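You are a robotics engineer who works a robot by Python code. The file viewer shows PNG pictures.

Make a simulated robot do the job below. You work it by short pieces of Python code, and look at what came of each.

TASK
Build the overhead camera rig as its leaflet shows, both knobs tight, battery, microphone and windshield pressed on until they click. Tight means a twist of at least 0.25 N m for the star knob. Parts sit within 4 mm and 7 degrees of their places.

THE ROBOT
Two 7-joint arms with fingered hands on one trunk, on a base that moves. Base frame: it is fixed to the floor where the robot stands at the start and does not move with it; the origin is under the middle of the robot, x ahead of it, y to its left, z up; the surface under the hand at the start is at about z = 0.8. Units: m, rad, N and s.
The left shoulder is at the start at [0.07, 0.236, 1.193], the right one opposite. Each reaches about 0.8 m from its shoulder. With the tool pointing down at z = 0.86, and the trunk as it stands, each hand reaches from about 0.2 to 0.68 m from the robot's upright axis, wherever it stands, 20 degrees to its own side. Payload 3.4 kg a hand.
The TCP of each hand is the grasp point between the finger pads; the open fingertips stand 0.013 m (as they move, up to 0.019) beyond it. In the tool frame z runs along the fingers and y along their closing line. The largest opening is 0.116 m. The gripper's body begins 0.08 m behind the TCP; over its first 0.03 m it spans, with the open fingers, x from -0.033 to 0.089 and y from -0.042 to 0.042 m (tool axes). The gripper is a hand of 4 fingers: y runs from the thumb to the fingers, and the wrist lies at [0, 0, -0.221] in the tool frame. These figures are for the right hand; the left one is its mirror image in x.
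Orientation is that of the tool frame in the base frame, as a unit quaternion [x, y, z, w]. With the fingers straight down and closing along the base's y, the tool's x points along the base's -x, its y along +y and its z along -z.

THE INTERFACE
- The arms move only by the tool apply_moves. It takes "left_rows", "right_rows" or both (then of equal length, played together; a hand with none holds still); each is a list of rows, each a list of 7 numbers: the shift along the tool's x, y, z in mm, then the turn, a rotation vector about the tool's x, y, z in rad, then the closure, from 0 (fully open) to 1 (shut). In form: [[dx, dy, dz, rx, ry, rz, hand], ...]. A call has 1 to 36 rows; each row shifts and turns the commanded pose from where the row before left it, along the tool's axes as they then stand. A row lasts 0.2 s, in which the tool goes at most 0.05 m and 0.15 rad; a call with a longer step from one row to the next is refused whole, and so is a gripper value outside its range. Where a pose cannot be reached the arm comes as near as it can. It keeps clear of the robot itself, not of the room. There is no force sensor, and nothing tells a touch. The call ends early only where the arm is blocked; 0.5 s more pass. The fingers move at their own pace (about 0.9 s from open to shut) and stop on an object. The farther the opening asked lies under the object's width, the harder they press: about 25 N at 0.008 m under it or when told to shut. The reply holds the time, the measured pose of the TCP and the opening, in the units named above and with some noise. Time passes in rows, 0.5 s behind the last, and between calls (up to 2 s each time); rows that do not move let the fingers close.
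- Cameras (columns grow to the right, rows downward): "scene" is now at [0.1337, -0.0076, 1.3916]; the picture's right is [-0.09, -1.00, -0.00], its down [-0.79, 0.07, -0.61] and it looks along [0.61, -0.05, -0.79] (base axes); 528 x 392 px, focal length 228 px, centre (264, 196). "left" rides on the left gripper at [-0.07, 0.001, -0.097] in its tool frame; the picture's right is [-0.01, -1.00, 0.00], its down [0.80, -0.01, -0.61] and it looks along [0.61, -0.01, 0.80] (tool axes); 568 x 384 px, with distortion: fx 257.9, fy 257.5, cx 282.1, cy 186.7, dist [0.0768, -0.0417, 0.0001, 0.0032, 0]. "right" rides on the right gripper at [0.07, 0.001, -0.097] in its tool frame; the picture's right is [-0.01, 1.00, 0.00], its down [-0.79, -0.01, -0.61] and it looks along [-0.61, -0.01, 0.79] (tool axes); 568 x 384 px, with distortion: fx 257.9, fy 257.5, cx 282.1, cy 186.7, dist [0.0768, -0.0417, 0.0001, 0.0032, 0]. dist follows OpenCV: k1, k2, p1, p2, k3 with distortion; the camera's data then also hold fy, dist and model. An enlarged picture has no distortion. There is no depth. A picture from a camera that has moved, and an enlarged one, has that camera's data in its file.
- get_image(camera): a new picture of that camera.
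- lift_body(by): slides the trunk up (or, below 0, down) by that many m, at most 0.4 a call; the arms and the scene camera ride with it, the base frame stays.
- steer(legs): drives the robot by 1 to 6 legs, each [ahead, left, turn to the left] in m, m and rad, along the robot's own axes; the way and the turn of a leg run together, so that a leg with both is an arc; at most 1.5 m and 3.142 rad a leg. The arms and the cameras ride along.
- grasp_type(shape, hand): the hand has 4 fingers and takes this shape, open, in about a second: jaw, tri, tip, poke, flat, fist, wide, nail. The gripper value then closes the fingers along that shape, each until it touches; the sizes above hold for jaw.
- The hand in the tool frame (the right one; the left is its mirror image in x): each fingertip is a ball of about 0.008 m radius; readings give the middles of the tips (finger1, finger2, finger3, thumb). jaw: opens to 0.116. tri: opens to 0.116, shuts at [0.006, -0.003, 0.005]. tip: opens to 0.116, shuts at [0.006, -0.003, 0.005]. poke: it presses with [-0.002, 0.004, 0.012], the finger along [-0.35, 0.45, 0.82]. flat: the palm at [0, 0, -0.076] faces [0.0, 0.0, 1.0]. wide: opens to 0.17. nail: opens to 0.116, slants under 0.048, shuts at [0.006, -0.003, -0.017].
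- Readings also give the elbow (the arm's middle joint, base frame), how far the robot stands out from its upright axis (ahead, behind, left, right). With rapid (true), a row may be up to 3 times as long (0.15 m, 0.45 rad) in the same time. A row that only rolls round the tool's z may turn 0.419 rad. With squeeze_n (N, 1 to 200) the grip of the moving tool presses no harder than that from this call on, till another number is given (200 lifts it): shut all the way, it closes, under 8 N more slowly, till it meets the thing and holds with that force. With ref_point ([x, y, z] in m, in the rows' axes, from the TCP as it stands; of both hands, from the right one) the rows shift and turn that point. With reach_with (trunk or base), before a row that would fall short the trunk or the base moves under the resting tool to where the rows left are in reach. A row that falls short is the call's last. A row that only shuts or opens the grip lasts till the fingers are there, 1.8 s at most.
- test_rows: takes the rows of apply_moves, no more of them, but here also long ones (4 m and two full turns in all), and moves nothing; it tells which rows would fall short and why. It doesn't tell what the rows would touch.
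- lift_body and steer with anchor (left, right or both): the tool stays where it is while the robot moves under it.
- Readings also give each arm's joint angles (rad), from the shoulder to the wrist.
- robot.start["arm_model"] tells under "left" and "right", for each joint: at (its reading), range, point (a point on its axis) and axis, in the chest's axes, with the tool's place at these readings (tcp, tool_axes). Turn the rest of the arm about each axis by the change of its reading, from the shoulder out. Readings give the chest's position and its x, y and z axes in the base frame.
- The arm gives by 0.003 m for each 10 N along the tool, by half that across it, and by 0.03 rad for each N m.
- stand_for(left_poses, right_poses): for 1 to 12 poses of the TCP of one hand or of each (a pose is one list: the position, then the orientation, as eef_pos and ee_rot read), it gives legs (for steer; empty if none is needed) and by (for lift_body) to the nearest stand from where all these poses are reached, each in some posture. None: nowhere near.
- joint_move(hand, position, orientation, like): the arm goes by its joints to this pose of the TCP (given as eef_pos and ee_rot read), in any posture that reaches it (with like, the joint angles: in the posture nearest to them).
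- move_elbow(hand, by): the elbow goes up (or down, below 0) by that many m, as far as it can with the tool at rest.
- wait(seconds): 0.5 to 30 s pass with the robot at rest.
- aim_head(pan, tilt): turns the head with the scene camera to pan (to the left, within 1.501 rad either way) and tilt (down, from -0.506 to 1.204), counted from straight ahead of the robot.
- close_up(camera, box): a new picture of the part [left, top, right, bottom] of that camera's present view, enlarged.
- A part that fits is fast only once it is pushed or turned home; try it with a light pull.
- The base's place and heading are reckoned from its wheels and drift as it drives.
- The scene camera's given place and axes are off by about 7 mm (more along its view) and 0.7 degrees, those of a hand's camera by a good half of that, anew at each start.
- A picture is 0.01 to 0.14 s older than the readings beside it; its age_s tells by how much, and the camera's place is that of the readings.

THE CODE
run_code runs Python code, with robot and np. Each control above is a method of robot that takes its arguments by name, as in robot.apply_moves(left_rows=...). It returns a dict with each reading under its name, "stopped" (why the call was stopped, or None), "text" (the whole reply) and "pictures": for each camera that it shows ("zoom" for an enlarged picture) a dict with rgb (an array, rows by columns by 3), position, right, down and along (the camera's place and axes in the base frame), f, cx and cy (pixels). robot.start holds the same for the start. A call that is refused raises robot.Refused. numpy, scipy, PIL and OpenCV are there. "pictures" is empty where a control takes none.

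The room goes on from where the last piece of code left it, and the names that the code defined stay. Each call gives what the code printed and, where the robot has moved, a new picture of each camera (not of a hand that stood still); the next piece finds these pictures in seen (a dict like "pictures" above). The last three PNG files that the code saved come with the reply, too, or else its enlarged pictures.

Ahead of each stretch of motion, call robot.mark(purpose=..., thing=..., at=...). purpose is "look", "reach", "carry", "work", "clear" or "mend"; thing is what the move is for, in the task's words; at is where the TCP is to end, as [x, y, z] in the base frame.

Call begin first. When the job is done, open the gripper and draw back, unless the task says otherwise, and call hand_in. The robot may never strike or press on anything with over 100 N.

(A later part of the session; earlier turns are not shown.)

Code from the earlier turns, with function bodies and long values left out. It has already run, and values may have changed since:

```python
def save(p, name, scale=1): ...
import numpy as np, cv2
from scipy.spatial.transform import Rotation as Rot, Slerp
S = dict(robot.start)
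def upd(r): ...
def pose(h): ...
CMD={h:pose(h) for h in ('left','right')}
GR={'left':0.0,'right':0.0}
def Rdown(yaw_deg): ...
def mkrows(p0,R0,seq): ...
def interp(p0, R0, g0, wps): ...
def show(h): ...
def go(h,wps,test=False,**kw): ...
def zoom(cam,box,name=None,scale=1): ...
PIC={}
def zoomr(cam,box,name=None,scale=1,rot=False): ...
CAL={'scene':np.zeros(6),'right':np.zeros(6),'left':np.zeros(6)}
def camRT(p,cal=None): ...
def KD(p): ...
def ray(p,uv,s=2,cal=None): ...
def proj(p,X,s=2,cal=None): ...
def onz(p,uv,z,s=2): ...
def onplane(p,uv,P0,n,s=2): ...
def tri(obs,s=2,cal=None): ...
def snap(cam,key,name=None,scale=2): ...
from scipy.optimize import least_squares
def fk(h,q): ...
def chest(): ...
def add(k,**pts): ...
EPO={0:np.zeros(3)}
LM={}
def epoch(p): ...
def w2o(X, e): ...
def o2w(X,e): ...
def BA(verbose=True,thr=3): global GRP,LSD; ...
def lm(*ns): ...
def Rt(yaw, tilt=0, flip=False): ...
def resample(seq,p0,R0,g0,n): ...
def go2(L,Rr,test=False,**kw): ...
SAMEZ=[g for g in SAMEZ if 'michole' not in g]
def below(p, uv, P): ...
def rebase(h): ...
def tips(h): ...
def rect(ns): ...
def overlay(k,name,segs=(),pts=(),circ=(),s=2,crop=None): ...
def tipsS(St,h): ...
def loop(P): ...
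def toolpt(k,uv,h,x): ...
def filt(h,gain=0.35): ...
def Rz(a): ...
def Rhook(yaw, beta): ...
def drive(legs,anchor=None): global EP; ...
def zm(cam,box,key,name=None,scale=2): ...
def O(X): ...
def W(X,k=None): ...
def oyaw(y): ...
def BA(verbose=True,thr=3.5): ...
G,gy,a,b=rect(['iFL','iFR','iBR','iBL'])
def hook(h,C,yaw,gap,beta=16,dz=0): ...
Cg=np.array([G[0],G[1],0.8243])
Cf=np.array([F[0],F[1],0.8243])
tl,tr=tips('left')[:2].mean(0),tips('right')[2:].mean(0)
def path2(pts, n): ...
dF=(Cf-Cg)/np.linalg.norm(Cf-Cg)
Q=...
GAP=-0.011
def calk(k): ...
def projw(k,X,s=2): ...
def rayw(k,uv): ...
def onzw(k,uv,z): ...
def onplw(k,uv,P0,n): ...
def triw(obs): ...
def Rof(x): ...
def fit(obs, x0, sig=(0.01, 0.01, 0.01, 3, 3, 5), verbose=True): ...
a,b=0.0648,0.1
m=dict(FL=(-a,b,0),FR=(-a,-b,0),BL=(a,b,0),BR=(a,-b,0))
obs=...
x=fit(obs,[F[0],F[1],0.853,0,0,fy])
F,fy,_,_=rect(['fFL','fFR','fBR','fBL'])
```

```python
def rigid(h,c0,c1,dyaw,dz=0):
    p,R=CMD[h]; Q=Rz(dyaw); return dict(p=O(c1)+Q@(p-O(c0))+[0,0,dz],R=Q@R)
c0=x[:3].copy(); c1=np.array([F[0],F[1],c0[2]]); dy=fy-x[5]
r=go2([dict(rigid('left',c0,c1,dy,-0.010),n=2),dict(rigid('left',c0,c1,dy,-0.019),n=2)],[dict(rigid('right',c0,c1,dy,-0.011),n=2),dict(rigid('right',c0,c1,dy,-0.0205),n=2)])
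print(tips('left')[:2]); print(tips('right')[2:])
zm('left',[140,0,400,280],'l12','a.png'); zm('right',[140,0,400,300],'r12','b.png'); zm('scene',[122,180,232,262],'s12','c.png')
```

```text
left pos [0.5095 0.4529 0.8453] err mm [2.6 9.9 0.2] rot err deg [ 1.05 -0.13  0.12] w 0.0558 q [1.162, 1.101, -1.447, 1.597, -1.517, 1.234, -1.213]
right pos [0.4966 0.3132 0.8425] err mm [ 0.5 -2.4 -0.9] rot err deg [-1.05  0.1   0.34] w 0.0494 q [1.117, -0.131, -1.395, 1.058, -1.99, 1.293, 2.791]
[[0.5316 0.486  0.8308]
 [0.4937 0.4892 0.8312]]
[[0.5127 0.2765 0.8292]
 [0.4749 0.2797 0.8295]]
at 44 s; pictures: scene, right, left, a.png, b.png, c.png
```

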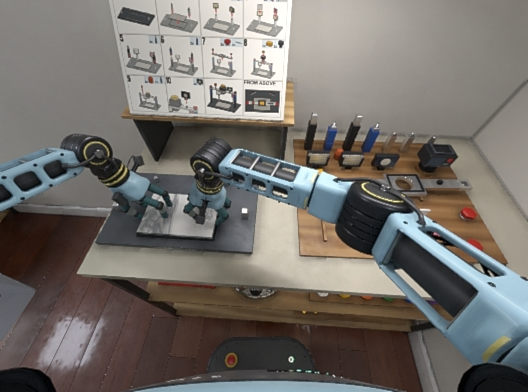

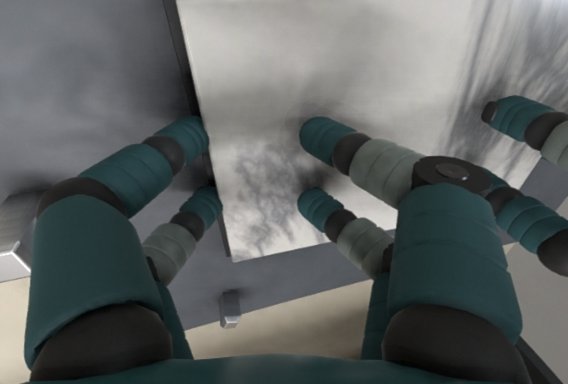

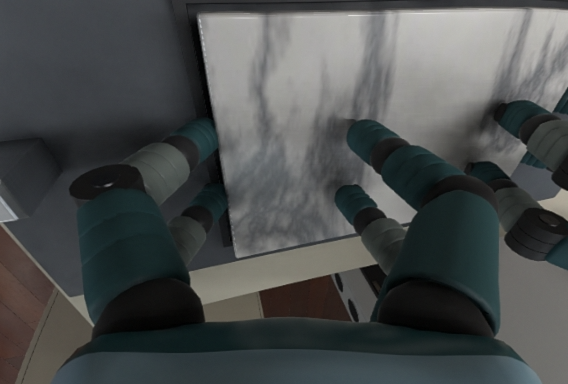

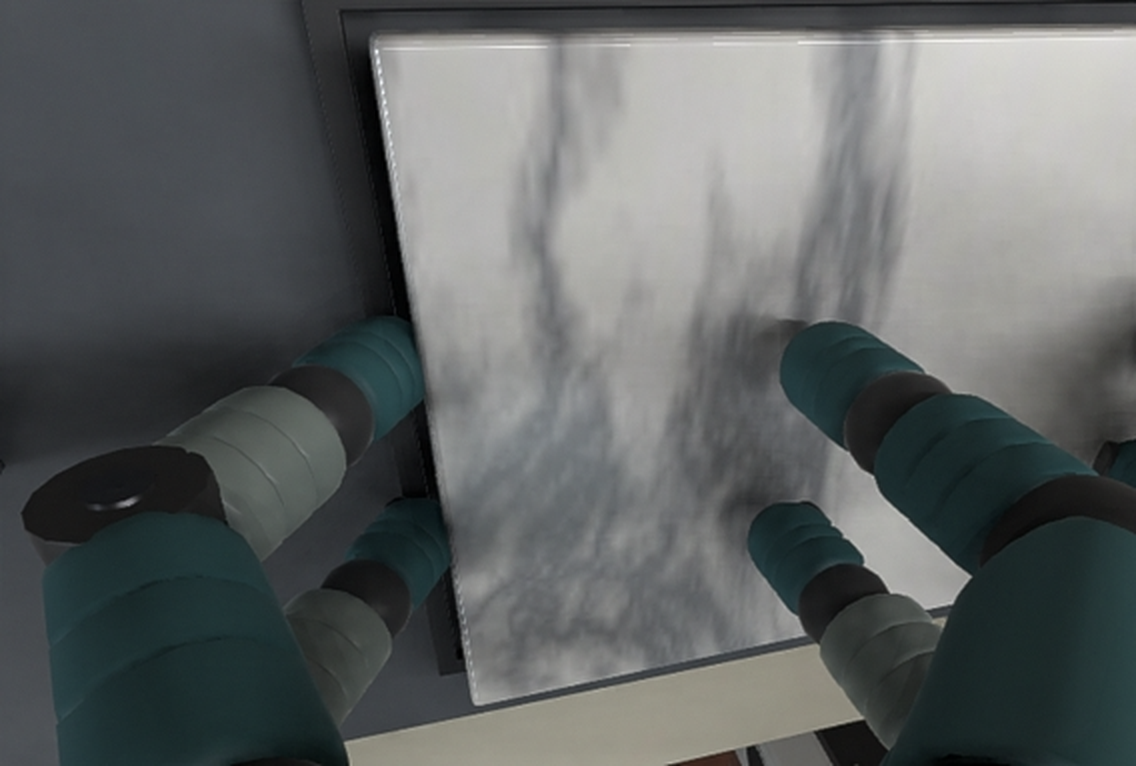

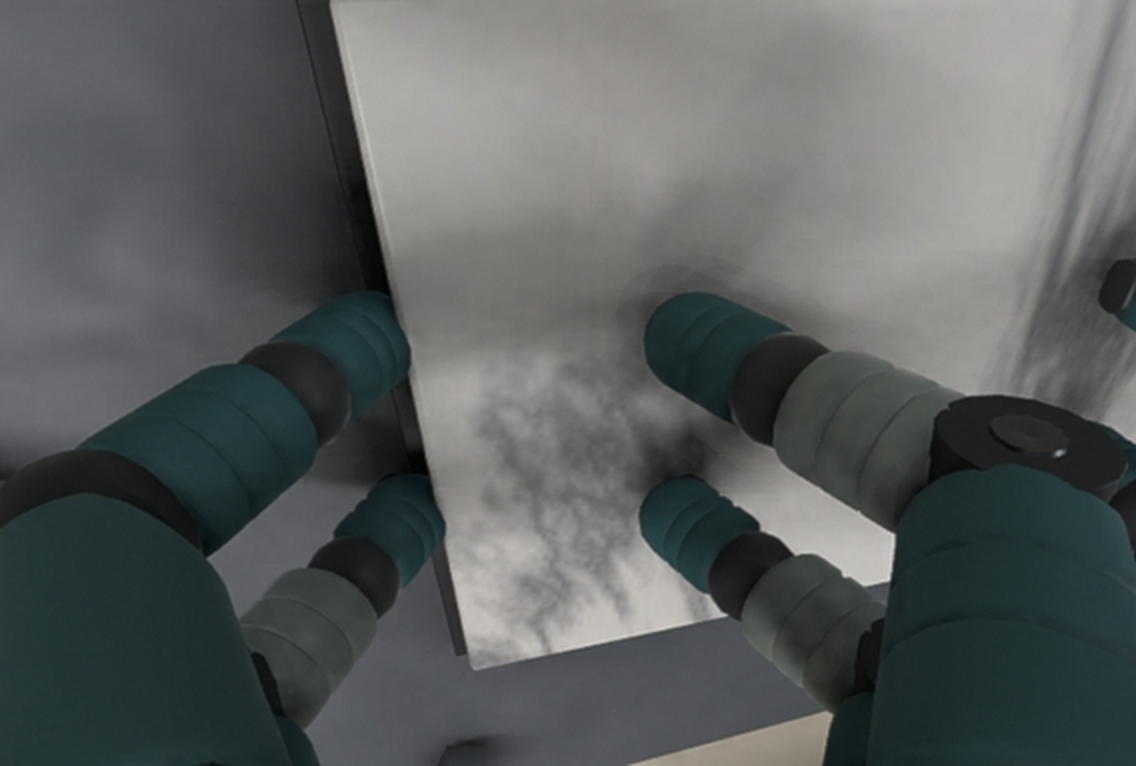

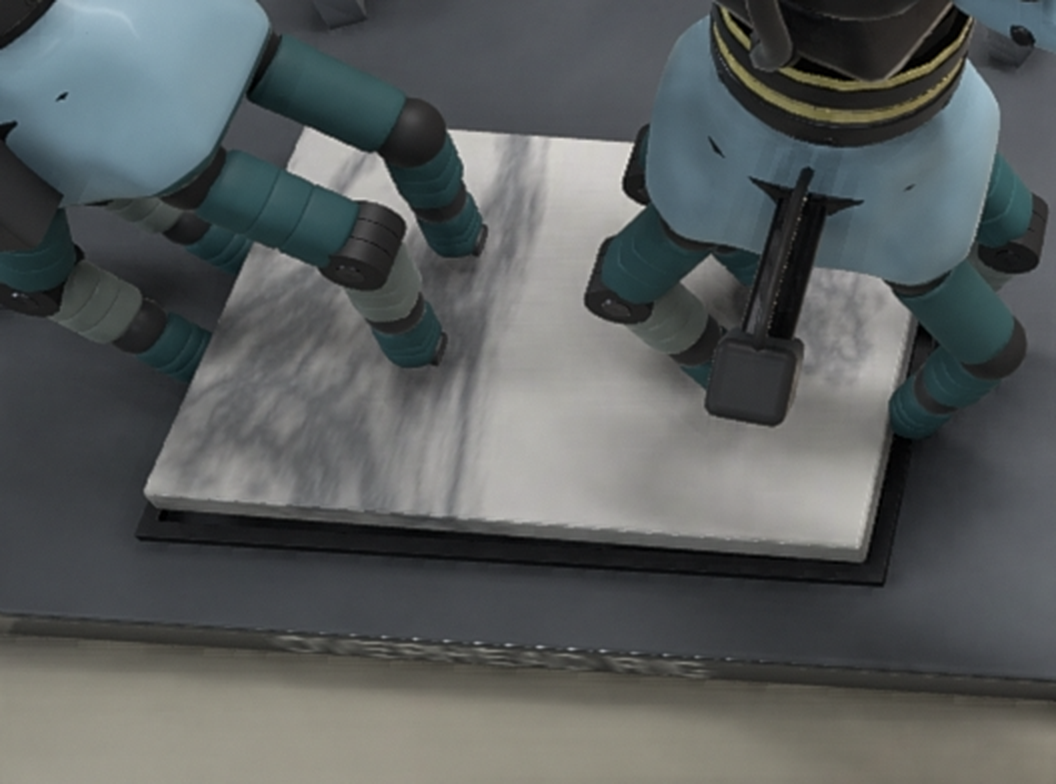

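```python
add('l12',fFL=(441,675),fiBL=(341,11)); add('l11',fiBL=(376,3)); add('r12',fBR=(455,656)); add('s12',fFL=(136,535),fFR=(886,583)); add('s7p',fiBL=(364,297)); add('s2p',fiBL=(205,249))
SAMEZ[0].append('fiBL'); BA(False)
obs=[('l12',(371,35),m['BL']),('l12',(476,707),m['FL']),('l12',(1130,30),m['BL'],m['BR']),('r12',(475,670),m['BR']),('r12',(337,0),m['BR'],m['FR']),('r12',(888,581),m['BR'],m['BL']),('s12',(144,490),m['FL']),('s12',(864,545),m['FR']),('s12',(302,127),m['BL'])]
x=fit(obs,[F[0],F[1],0.835,0,0,fy]); F,fy,_,_=rect(['fFL','fFR','fBR','fBL']); print(F,fy,(x[:3]-F)*1000); print(Rz(-fy)@(LM['fiBL']-F)*1000, Rz(-fy)@(LM['fBL']-F)*1000)
```

```text
pos [0.502  0.3834 0.8343] tilt x,y, yaw [ 0.76  0.4  -4.52] sd [0.2 0.1 0.3] [0.21 0.28 0.1 ]
  res [('l12', [-8.0, 1.0]), ('l12', [-4.0, 1.0]), ('l12', [3.0]), ('r12', [-1.0, 0.0]), ('r12', [7.0]), ('r12', [2.0]), ('s12', [-3.0, 4.0]), ('s12', [-5.0, 3.0]), ('s12', [6.0, -5.0])]
[0.5036 0.3843 0.82  ] -4.044692141296579 [-1.6227 -0.8934 14.3043]
[ 65.8333 101.0846  -0.0378] [ 70.7139 106.1432  -0.0093]
at 44 s; pictures: none, as the robot has not moved
```

```python
print(S['left_fingertips'],S['right_fingertips'])
c0=x[:3].copy(); c1=np.array([F[0],F[1],c0[2]]); dy=fy-x[5]; ey=Rz(fy)@np.array([0,1.,0])
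L=rigid('left',c0,c1,dy,-0.0045); L['p']=L['p']+ey*0.0045
Rr=rigid('right',c0,c1,dy,-0.003); Rr['p']=Rr['p']-ey*0.0015
robot.mark(purpose='carry',thing='stage board',at=list(L['p']))
r=go2([dict(L,n=3)],[dict(Rr,n=3)])
print(S['left_fingertips'],S['right_fingertips']); print(tips('left')[:2]); print(tips('right')[2:])
zm('left',[140,0,400,280],'l13'); zm('right',[140,0,400,300],'r13'); zm('scene',[122,180,232,262],'s13')
aa,bb=0.0648,0.1
def rectw(c,yaw,a,b,z): return [np.array([c[0],c[1],z])+Rz(yaw)@np.array([i*a,j*b,0]) for i,j in ((-1,1),(-1,-1),(1,-1),(1,1))]
for k,n in (('l13','a.png'),('r13','b.png'),('s13','c.png')): save(PIC[k],n,2)
```

```text
[[-0.0193, 0.0374, 0.005], [0.0188, 0.0373, 0.0046], [0.019, -0.0352, 0.0046], [-0.0179, -0.0348, 0.0053]] [[0.0186, 0.019, 0.0019], [-0.0186, 0.0193, 0.002], [-0.0189, -0.0375, 0.0037], [0.019, -0.0373, 0.0035]]
left pos [0.5109 0.4581 0.8438] err mm [2.6 9.6 3.2] rot err deg [ 1.04 -0.29  0.12] w 0.0526 q [1.157, 1.1, -1.443, 1.576, -1.51, 1.229, -1.229]
right pos [0.4979 0.3152 0.8434] err mm [-0.3  0.2  3. ] rot err deg [-1.05 -0.03 -0.04] w 0.0565 q [1.121, -0.147, -1.393, 1.028, -1.986, 1.29, 2.773]
[[-0.0194, 0.0322, 0.0035], [0.0184, 0.031, 0.0042], [0.019, -0.0352, 0.0046], [-0.0179, -0.0348, 0.0053]] [[0.019, 0.0298, 0.004], [-0.0192, 0.0294, 0.0043], [-0.019, -0.0403, 0.0049], [0.0182, -0.0399, 0.0037]]
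[[0.5325 0.4868 0.8322]
 [0.4947 0.4883 0.8317]]
[[0.514  0.2762 0.8283]
 [0.4769 0.2791 0.8295]]
at 45 s; pictures: scene, right, left, a.png, b.png, c.png
```

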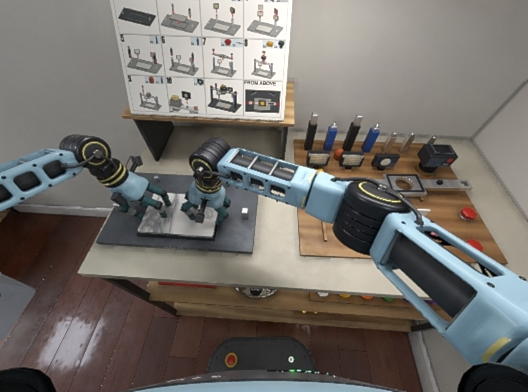

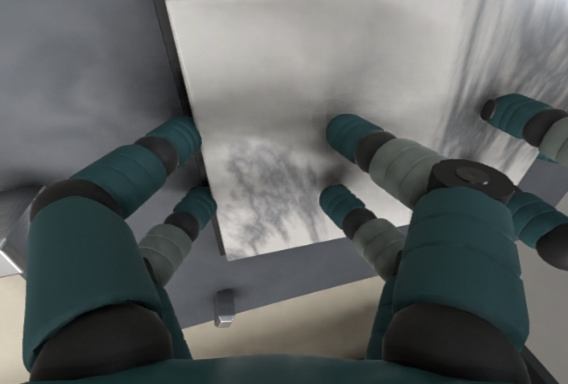

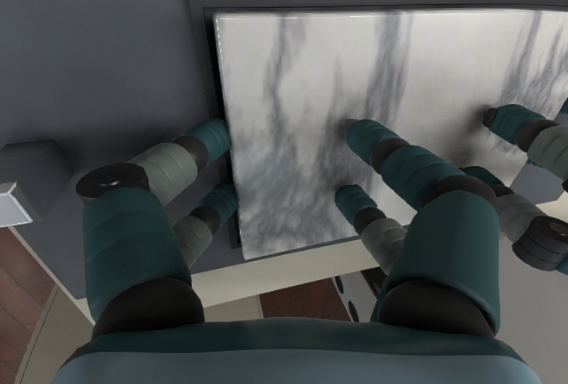

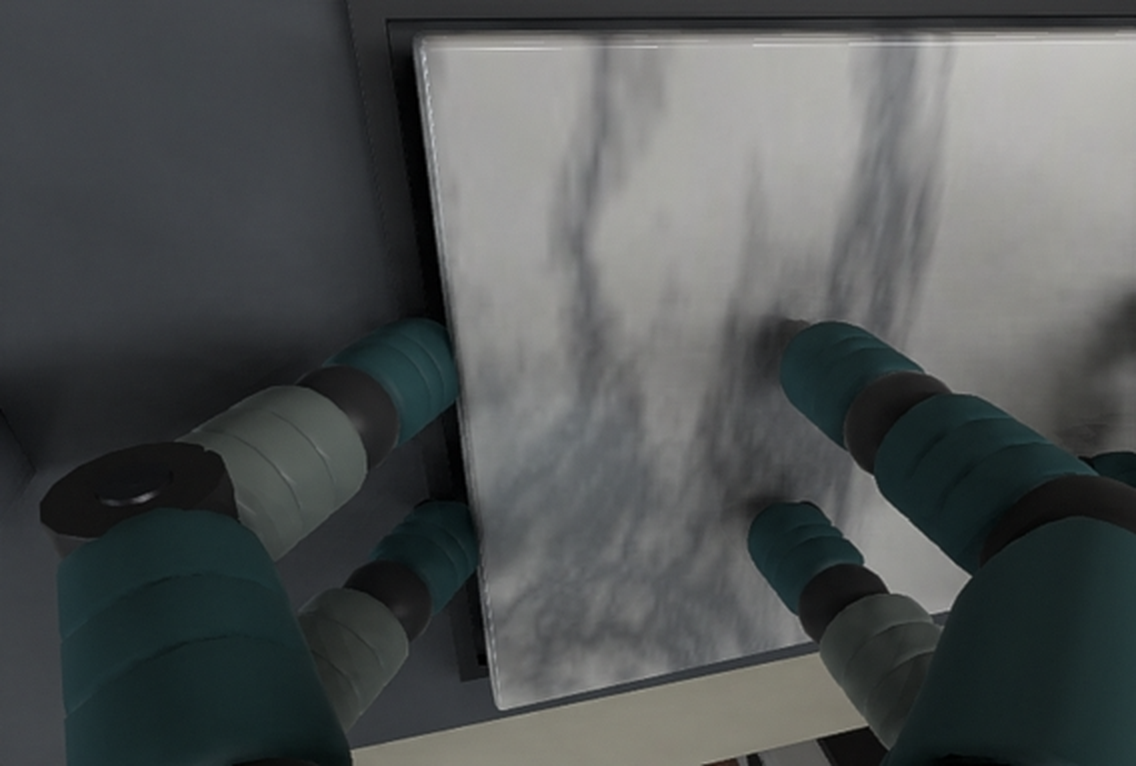

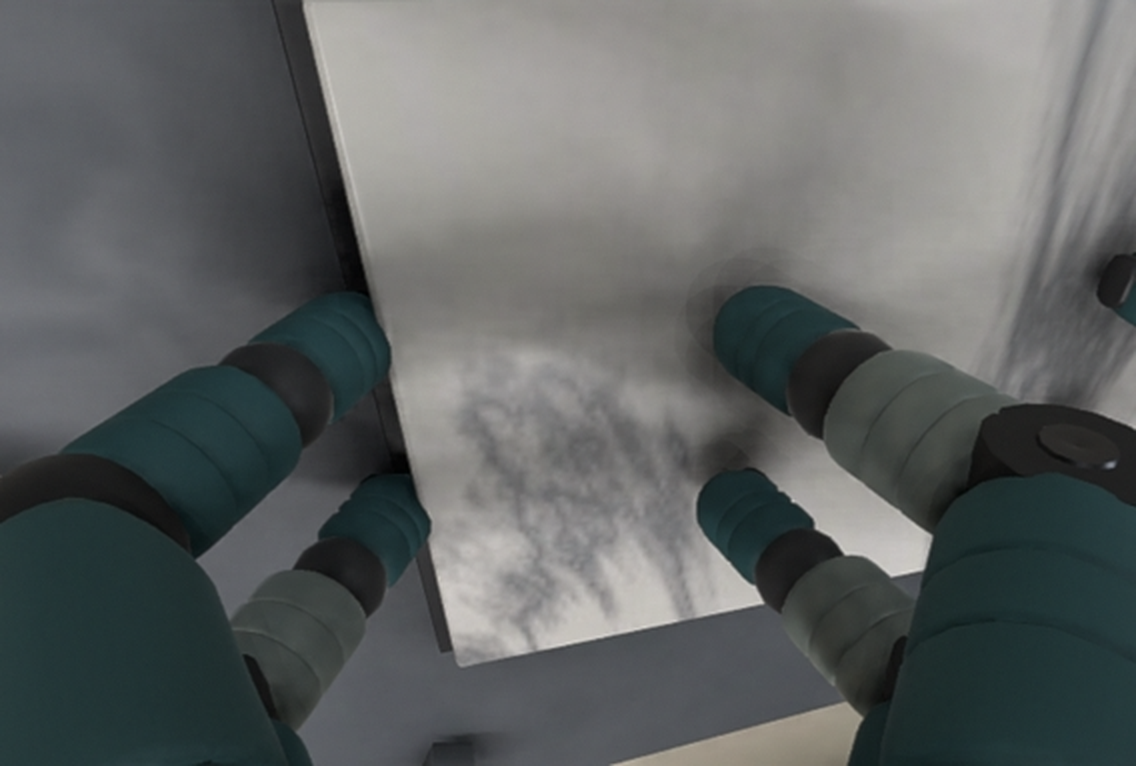

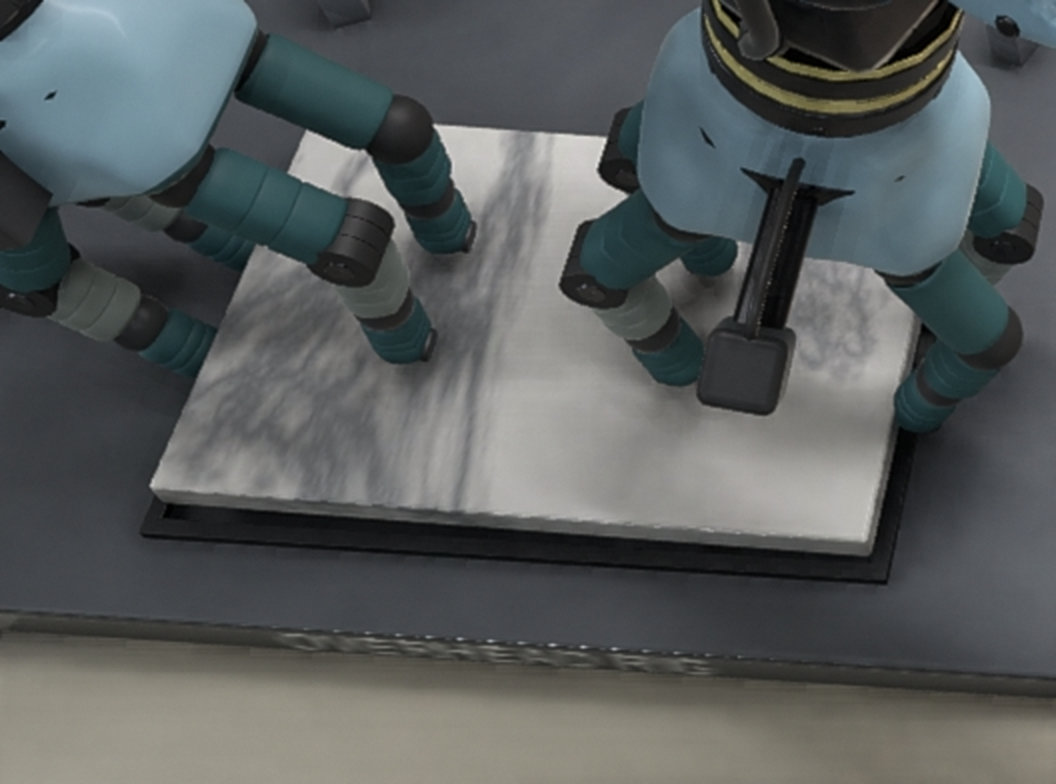

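```python
add('l13',fFL=(461,680),fiBL=(386,18)); add('r13',fBR=(441,653)); add('s13',fFL=(140,533),fFR=(888,581)); BA(False)
obs=[('l13',(415,36),m['BL']),('l13',(498,712),m['FL']),('l13',(1130,32),m['BL'],m['BR']),('r13',(460,667),m['BR']),('r13',(309,0),m['BR'],m['FR']),('r13',(922,572),m['BR'],m['BL']),('s13',(149,487),m['FL']),('s13',(870,541),m['FR']),('s13',(306,129),m['BL'])]
x=fit(obs,[F[0],F[1],0.835,0,0,fy]); F,fy,_,_=rect(['fFL','fFR','fBR','fBL']); print(F,fy,(x[:3]-F)*1000)
print(S['chest position'],S['chest axes'],S['robot x, y, heading'])
print(robot.test_rows(left_rows=[[0,0,0,0,0,0,GR['left']]],right_rows=[[0,0,0,0,0,0,GR['right']]])['text'])
for h in ('left','right'):
    p,R=CMD[h]; print(h,((R@np.array(S[h+'_fingertips']).T).T+p).round(4).tolist(),tips(h).round(4).tolist())
```

```text
pos [0.5029 0.3832 0.8338] tilt x,y, yaw [ 1.08  0.66 -4.18] sd [0.2 0.1 0.3] [0.21 0.28 0.1 ]
  res [('l13', [-5.0, 3.0]), ('l13', [-2.0, -0.0]), ('l13', [2.0]), ('r13', [1.0, -0.0]), ('r13', [5.0]), ('r13', [4.0]), ('s13', [-2.0, 4.0]), ('s13', [-5.0, 1.0]), ('s13', [5.0, -9.0])]
[0.5035 0.3843 0.8202] -4.046074343231724 [-0.5677 -1.0102 13.6066]
[0.0329, 0.163, 1.1935] [[1.0, -0.0018, -0.0016], [0.0018, 1.0, -0.0021], [0.0016, 0.0021, 1.0]] [0.0297, 0.1563, -0.001]
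every row is in reach
left fingertips at the last pose, as now bent (base frame): [[0.53, 0.476, 0.827], [0.492, 0.479, 0.827], [0.487, 0.414, 0.844], [0.525, 0.412, 0.844]]
right fingertips at the last pose, as now bent (base frame): [[0.481, 0.346, 0.845], [0.519, 0.343, 0.845], [0.514, 0.277, 0.826], [0.477, 0.28, 0.826]]
left [[0.53, 0.4769, 0.8284], [0.4922, 0.4784, 0.828], [0.4867, 0.4149, 0.8459], [0.5235, 0.4123, 0.8451]] [[0.5325, 0.4868, 0.8322], [0.4947, 0.4883, 0.8317], [0.4893, 0.4244, 0.8484], [0.5261, 0.4219, 0.8477]]
right [[0.4815, 0.3461, 0.8448], [0.5195, 0.3429, 0.8444], [0.5143, 0.2762, 0.8246], [0.4772, 0.2791, 0.8258]] [[0.4812, 0.3464, 0.8472], [0.5193, 0.3432, 0.8469], [0.514, 0.2762, 0.8283], [0.4769, 0.2791, 0.8295]]
at 45 s; pictures: scene
```

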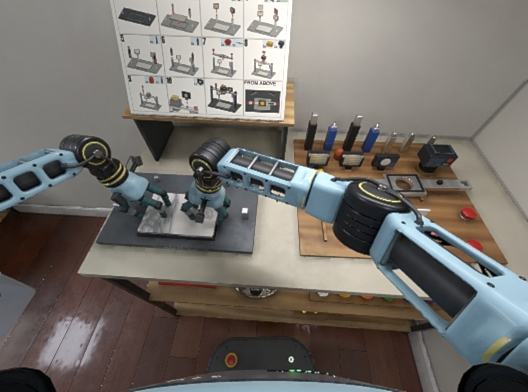

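```python
d=np.array([0.0005,0.0010,0.002])
pl,pr=CMD['left'][0].copy(),CMD['right'][0].copy()
robot.mark(purpose='clear',thing='stage board',at=list(pl+ey*0.016+[0,0,0.03]))
r=go2([dict(p=pl+d),dict(n=1),dict(p=pl+d+ey*0.014+[0,0,0.001]),dict(p=pl+d+ey*0.016+[0,0,0.03])],[dict(p=pr+d),dict(n=1),dict(p=pr+d-ey*0.014+[0,0,0.001]),dict(p=pr+d-ey*0.016+[0,0,0.03])])
print(S['left_fingertips'],S['right_fingertips'])
zm('left',[140,0,460,280],'l14','a.png'); zm('right',[140,0,460,300],'r14','b.png'); zm('scene',[122,180,232,262],'s14','c.png')
```

```text
left pos [0.5111 0.4654 0.8714] err mm [ 1.1 -0.  -1.2] rot err deg [-0.23 -0.05 -0.14] w 0.0541 q [1.189, 1.14, -1.407, 1.597, -1.466, 1.29, -1.25]
right pos [0.4952 0.3011 0.8728] err mm [-2.3  1.1  0.4] rot err deg [ 0.11 -0.06 -0.16] w 0.0544 q [1.148, -0.056, -1.363, 1.187, -1.965, 1.344, 2.827]
[[-0.0189, 0.0345, 0.0054], [0.0196, 0.0351, 0.0044], [0.019, -0.0352, 0.0046], [-0.0179, -0.0348, 0.0053]] [[0.0194, 0.0349, 0.004], [-0.0185, 0.0349, 0.0035], [-0.0188, -0.0341, 0.0044], [0.0178, -0.0346, 0.0035]]
at 48 s; pictures: scene, right, left, a.png, b.png, c.png
```

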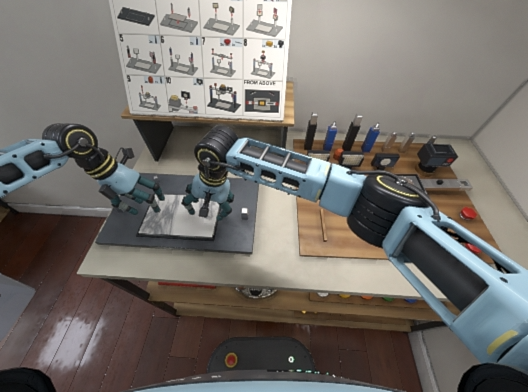

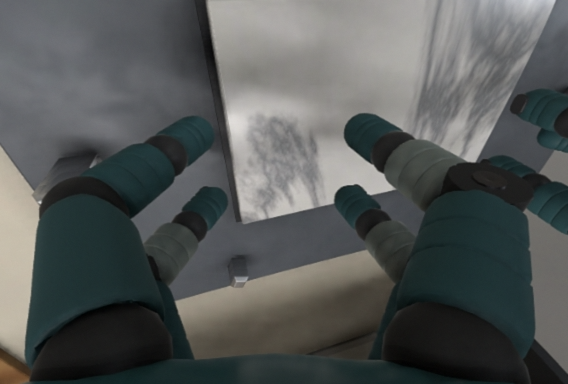

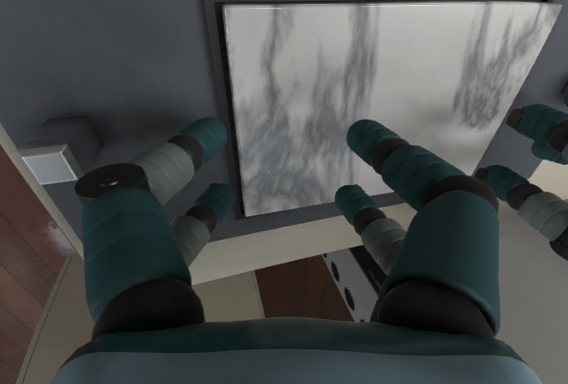

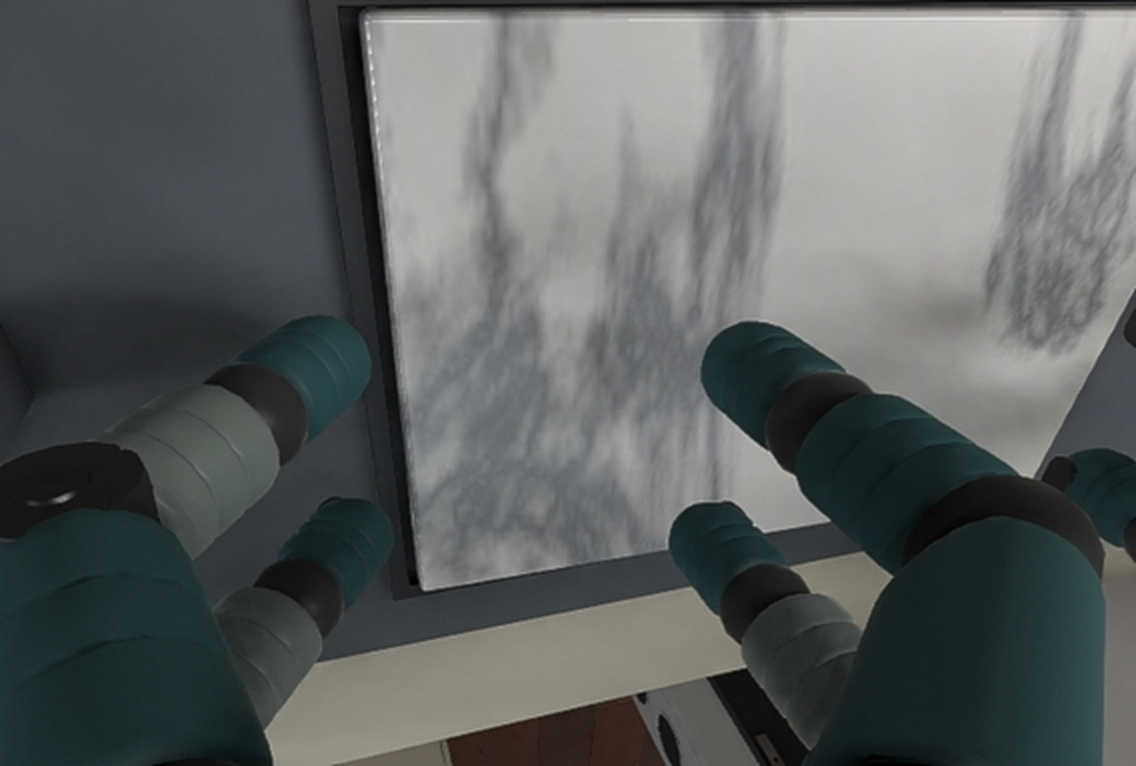

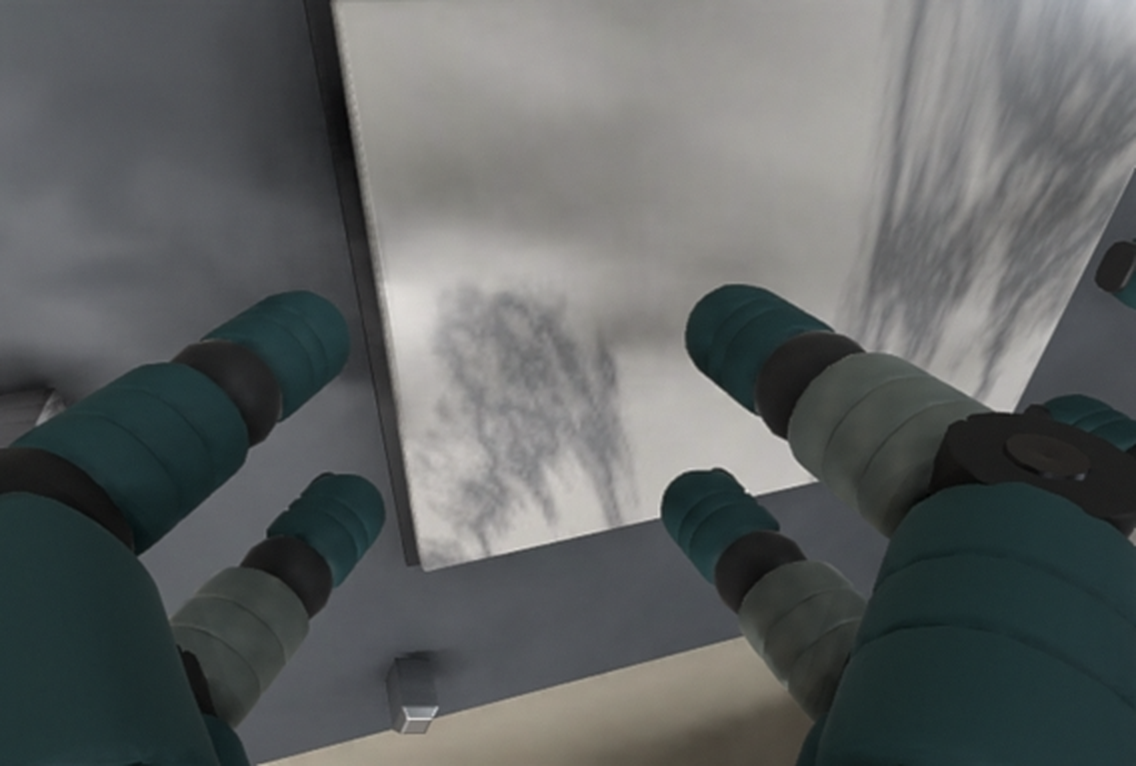

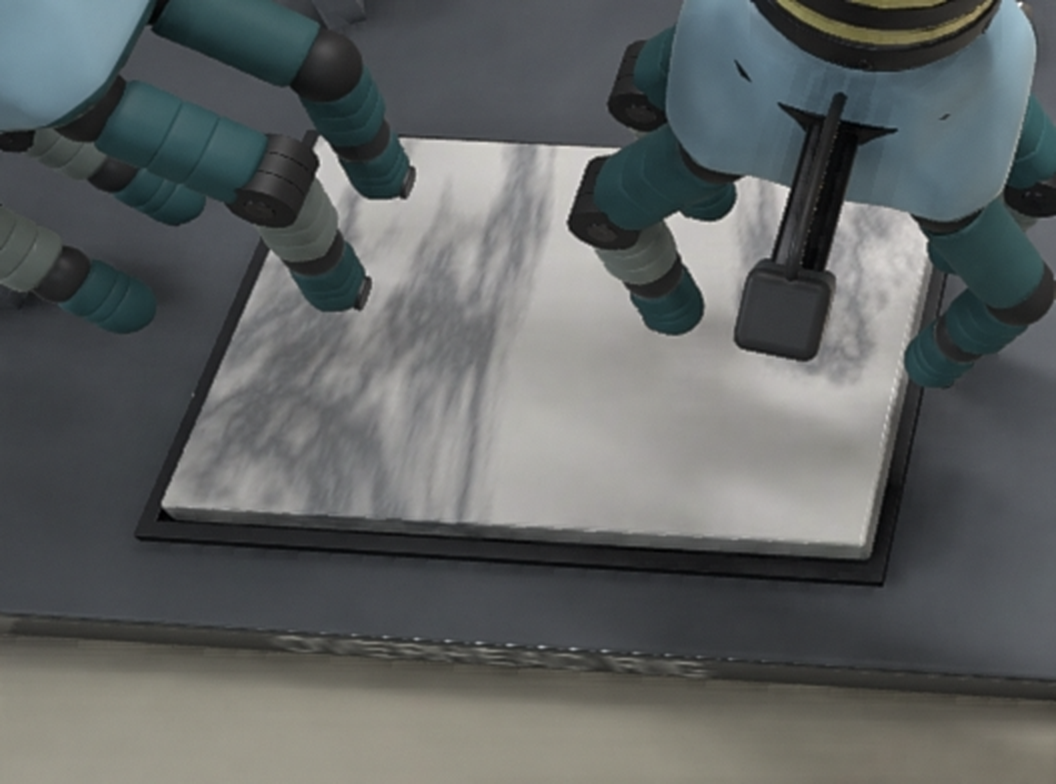

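```python
add('l14',fFL=(393,600),fiBL=(338,5)); add('r14',fBR=(407,565),sR=(416,725)); add('s14',fFL=(135,535),fFR=(884,583)); BA(False)
obs=[('l14',(363,10),m['BL']),('l14',(422,591),m['FL']),('l14',(1130,7),m['BL'],m['BR']),('l14',(1135,289),m['FR'],m['BR']),('l14',(1037,474),m['FR'],m['BR']),('l14',(828,522),m['FR'],m['FL']),('r14',(427,571),m['BR']),('r14',(341,0),m['BR'],m['FR']),('r14',(815,482),m['BR'],m['BL']),('r14',(1135,170),m['FL'],m['BL']),('s14',(161,505),m['FL']),('s14',(867,545),m['FR']),('s14',(450,140),m['BL'],m['BR'])]
x=fit(obs,[F[0],F[1],0.825,0,0,fy]); F,fy,_,_=rect(['fFL','fFR','fBR','fBL']); print(F,fy,(x[:3]-F)*1000)
for n in m: print(n,(Rz(-fy)@(Rof(x)@np.array(m[n])+x[:3]-F)*1000).round(1))
```

```text
pos [0.5039 0.3827 0.8281] tilt x,y, yaw [-1.27  0.44 -4.35] sd [0.2 0.2 0.2] [0.14 0.26 0.1 ]
  res [('l14', [-3.0, -1.0]), ('l14', [-2.0, -1.0]), ('l14', [-1.0]), ('l14', [-0.0]), ('l14', [1.0]), ('l14', [-0.0]), ('r14', [-2.0, 1.0]), ('r14', [4.0]), ('r14', [0.0]), ('r14', [2.0]), ('s14', [-0.0, 0.0]), ('s14', [-3.0, -0.0]), ('s14', [-2.0])]
[0.5034 0.3842 0.8203] -4.055597150553609 [ 0.4733 -1.5494  7.8282]
FL [-63.7  98.8   5.9]
FR [ -64.7 -101.2   10.5]
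BL [65.9 98.1  5.2]
BR [  64.9 -101.8    9.7]
at 48 s; pictures: none, as the robot has not moved
```

```python
def sync(h):
    # the controller's own commanded pose, from the fingertip places that test_rows reports
    import re, ast
    t=robot.test_rows(**{h+'_rows':[[0,0,0,0,0,0,GR[h]]]})['text']
    P=np.array(ast.literal_eval(re.search(h+r' fingertips[^:]*: (\[\[.*?\]\])',t).group(1)))
    p,R=CMD[h]; return (P-((R@np.array(S[h+'_fingertips']).T).T+p)).mean(0)
Cn=np.array([F[0],F[1],0.8275])
robot.mark(purpose='mend',thing='stage board',at=list(hook('right',Cn,fy,-0.005)['p']))
Lp=[dict(p=[0.49,0.455,0.95],g=0.6),dict(p=[0.48,0.38,1.0],R=Rt(-69,25,True),g=0.3,n=14)]
Lp=[dict(p=[0.49,0.48,0.94],R=Rhook(10,-14),g=0.6),dict(p=[0.42,0.46,1.0],R=Rt(-69,25,True),g=0.3)]
Rr=[dict(hook('right',Cn,fy,0.006),n=3),dict(hook('right',Cn,fy,-0.005),n=5),dict(n=1),dict(hook('right',Cn,fy,0.006,dz=0.002),n=2),dict(hook('right',Cn,fy,0.012,dz=0.035),n=2)]
go2(Lp,Rr,test=True)
r=go2(Lp,Rr)
zm('right',[140,0,460,300],'r15','b.png'); zm('scene',[122,180,232,262],'s15','c.png')
```

```text
15 every row is in reach
left fingertips at the last pose, as now bent (base frame): [[0.382, 0.461, 0.986], [0.395, 0.429, 1.002], [0.46, 0.454, 1.002], [0.448, 0.486, 0.986]]
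right fingertips at the last pose, as now bent (base frame): [[0.48, 0.335, 0.884], [0.518, 0.332, 0.884], [0.514, 0.265, 0.864], [0.477, 0.267, 0.864]]
left pos [0.4216 0.4599 0.999 ] err mm [ 1.6 -0.1 -1. ] rot err deg [-0.28 -0.29  0.16] w 0.1175 q [1.243, 1.667, -1.232, 2.175, -1.251, 1.225, 0.834]
right pos [0.4968 0.2986 0.8781] err mm [-0.6  0.7  1. ] rot err deg [-0.24  0.11  0.08] w 0.0547 q [1.157, -0.049, -1.358, 1.194, -1.955, 1.356, 2.817]
at 51 s; pictures: scene, right, left, b.png, c.png
```

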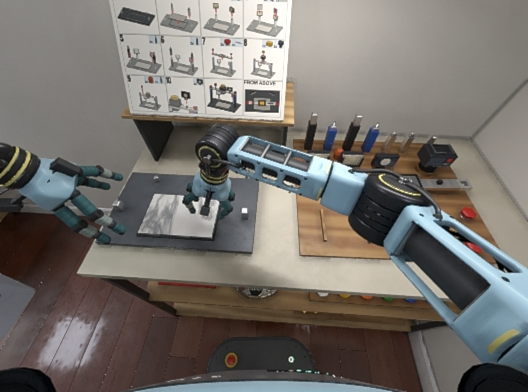

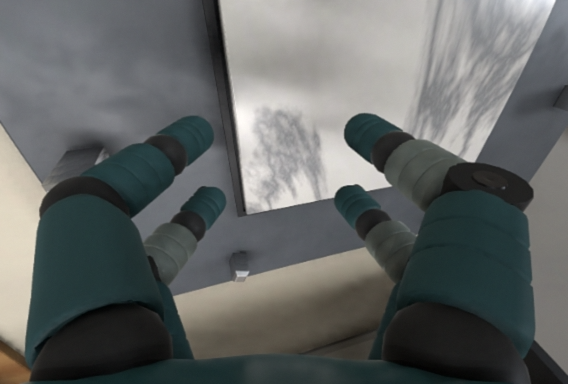

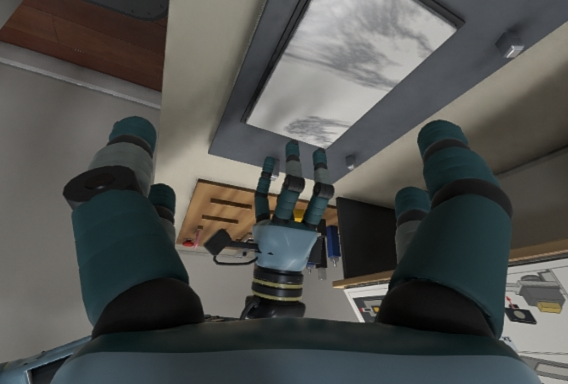

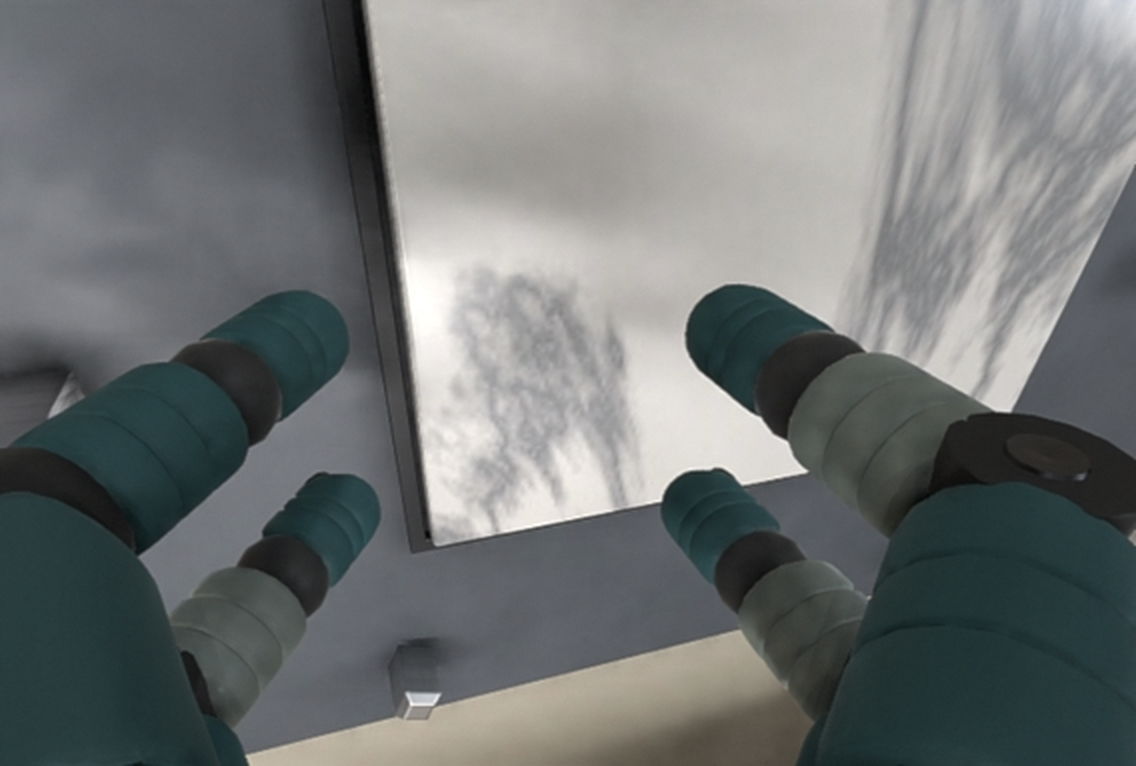

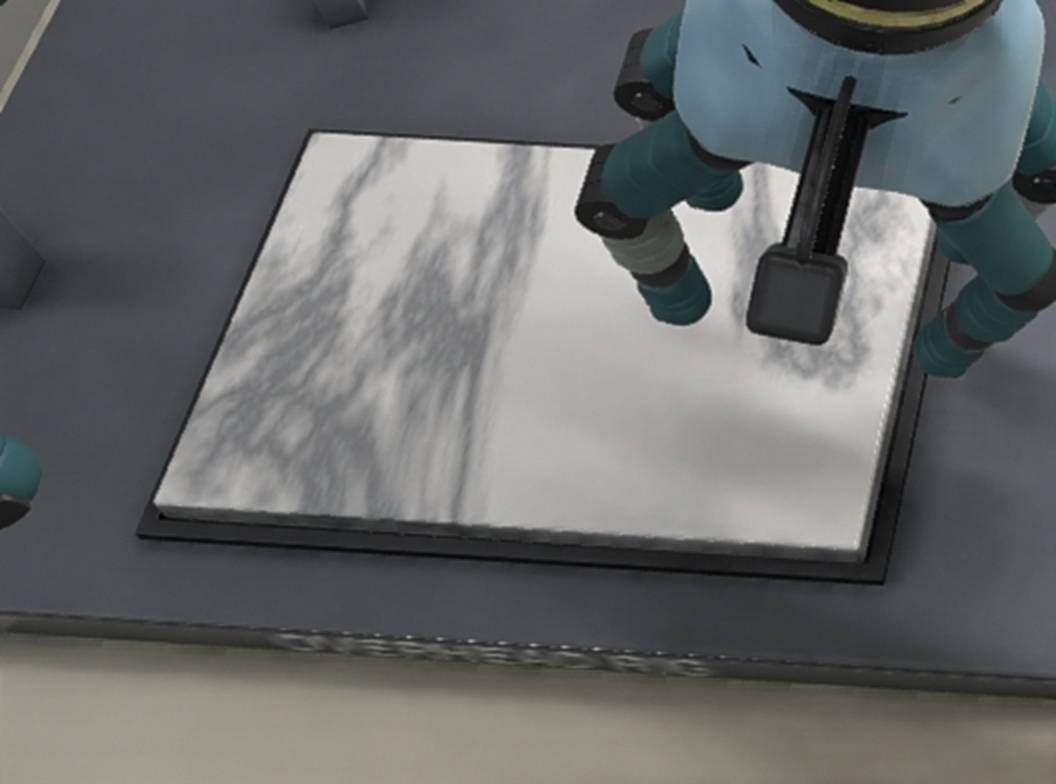

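```python
add('r15',fBR=(412,552),sR=(417,711)); add('s15',fFL=(136,535),fFR=(885,582),fBL=(307,129)); BA(False)
obs=[('r15',(436,546),m['BR']),('r15',(368,0),m['BR'],m['FR']),('r15',(805,472),m['BR'],m['BL']),('r15',(1135,167),m['FL'],m['BL']),('s15',(153,501),m['FL']),('s15',(859,549),m['FR']),('s15',(311,132),m['BL'])]
x=fit(obs,[F[0],F[1],0.825,0,0,fy])
for n in m: print(n,(Rz(-fy)@(Rof(x)@np.array(m[n])+x[:3]-F)*1000).round(1))
def zat(cam,X,key,name=None,half=None,scale=2):
    p=robot.get_image(camera=cam)['pictures'][cam]; p['cam']=cam
    u,v=proj(p,O(X),1)[0]; H,Wd=p['rgb'].shape[:2]; hw=half or Wd/12; hh=hw*H/Wd
    u=min(max(u,hw),Wd-hw); v=min(max(v,hh),H-hh)
    return zm(cam,[u-hw,v-hh,u+hw,v+hh],key,name,scale)
zat('left',LM['sL']+[-0.02,0,-0.01],'l15','a.png',half=62); zat('right',LM['sR']+[0,0,-0.01],'r15b','b.png'); zm('left',[200,80,400,190],'l15b','c.png')
```

```text
pos [0.5054 0.3856 0.824 ] tilt x,y, yaw [ 0.29 -0.08 -4.17] sd [0.5 0.3 0.7] [0.28 0.35 0.15]
  res [('r15', [1.0, -1.0]), ('r15', [-2.0]), ('r15', [-1.0]), ('r15', [3.0]), ('s15', [2.0, 2.0]), ('s15', [1.0, -0.0]), ('s15', [2.0, 1.0])]
FL [-62.7 101.6   4.2]
FR [-63.1 -98.4   3.2]
BL [ 66.9 101.3   4.4]
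BR [ 66.5 -98.7   3.3]
at 51 s; pictures: a.png, b.png, c.png
```

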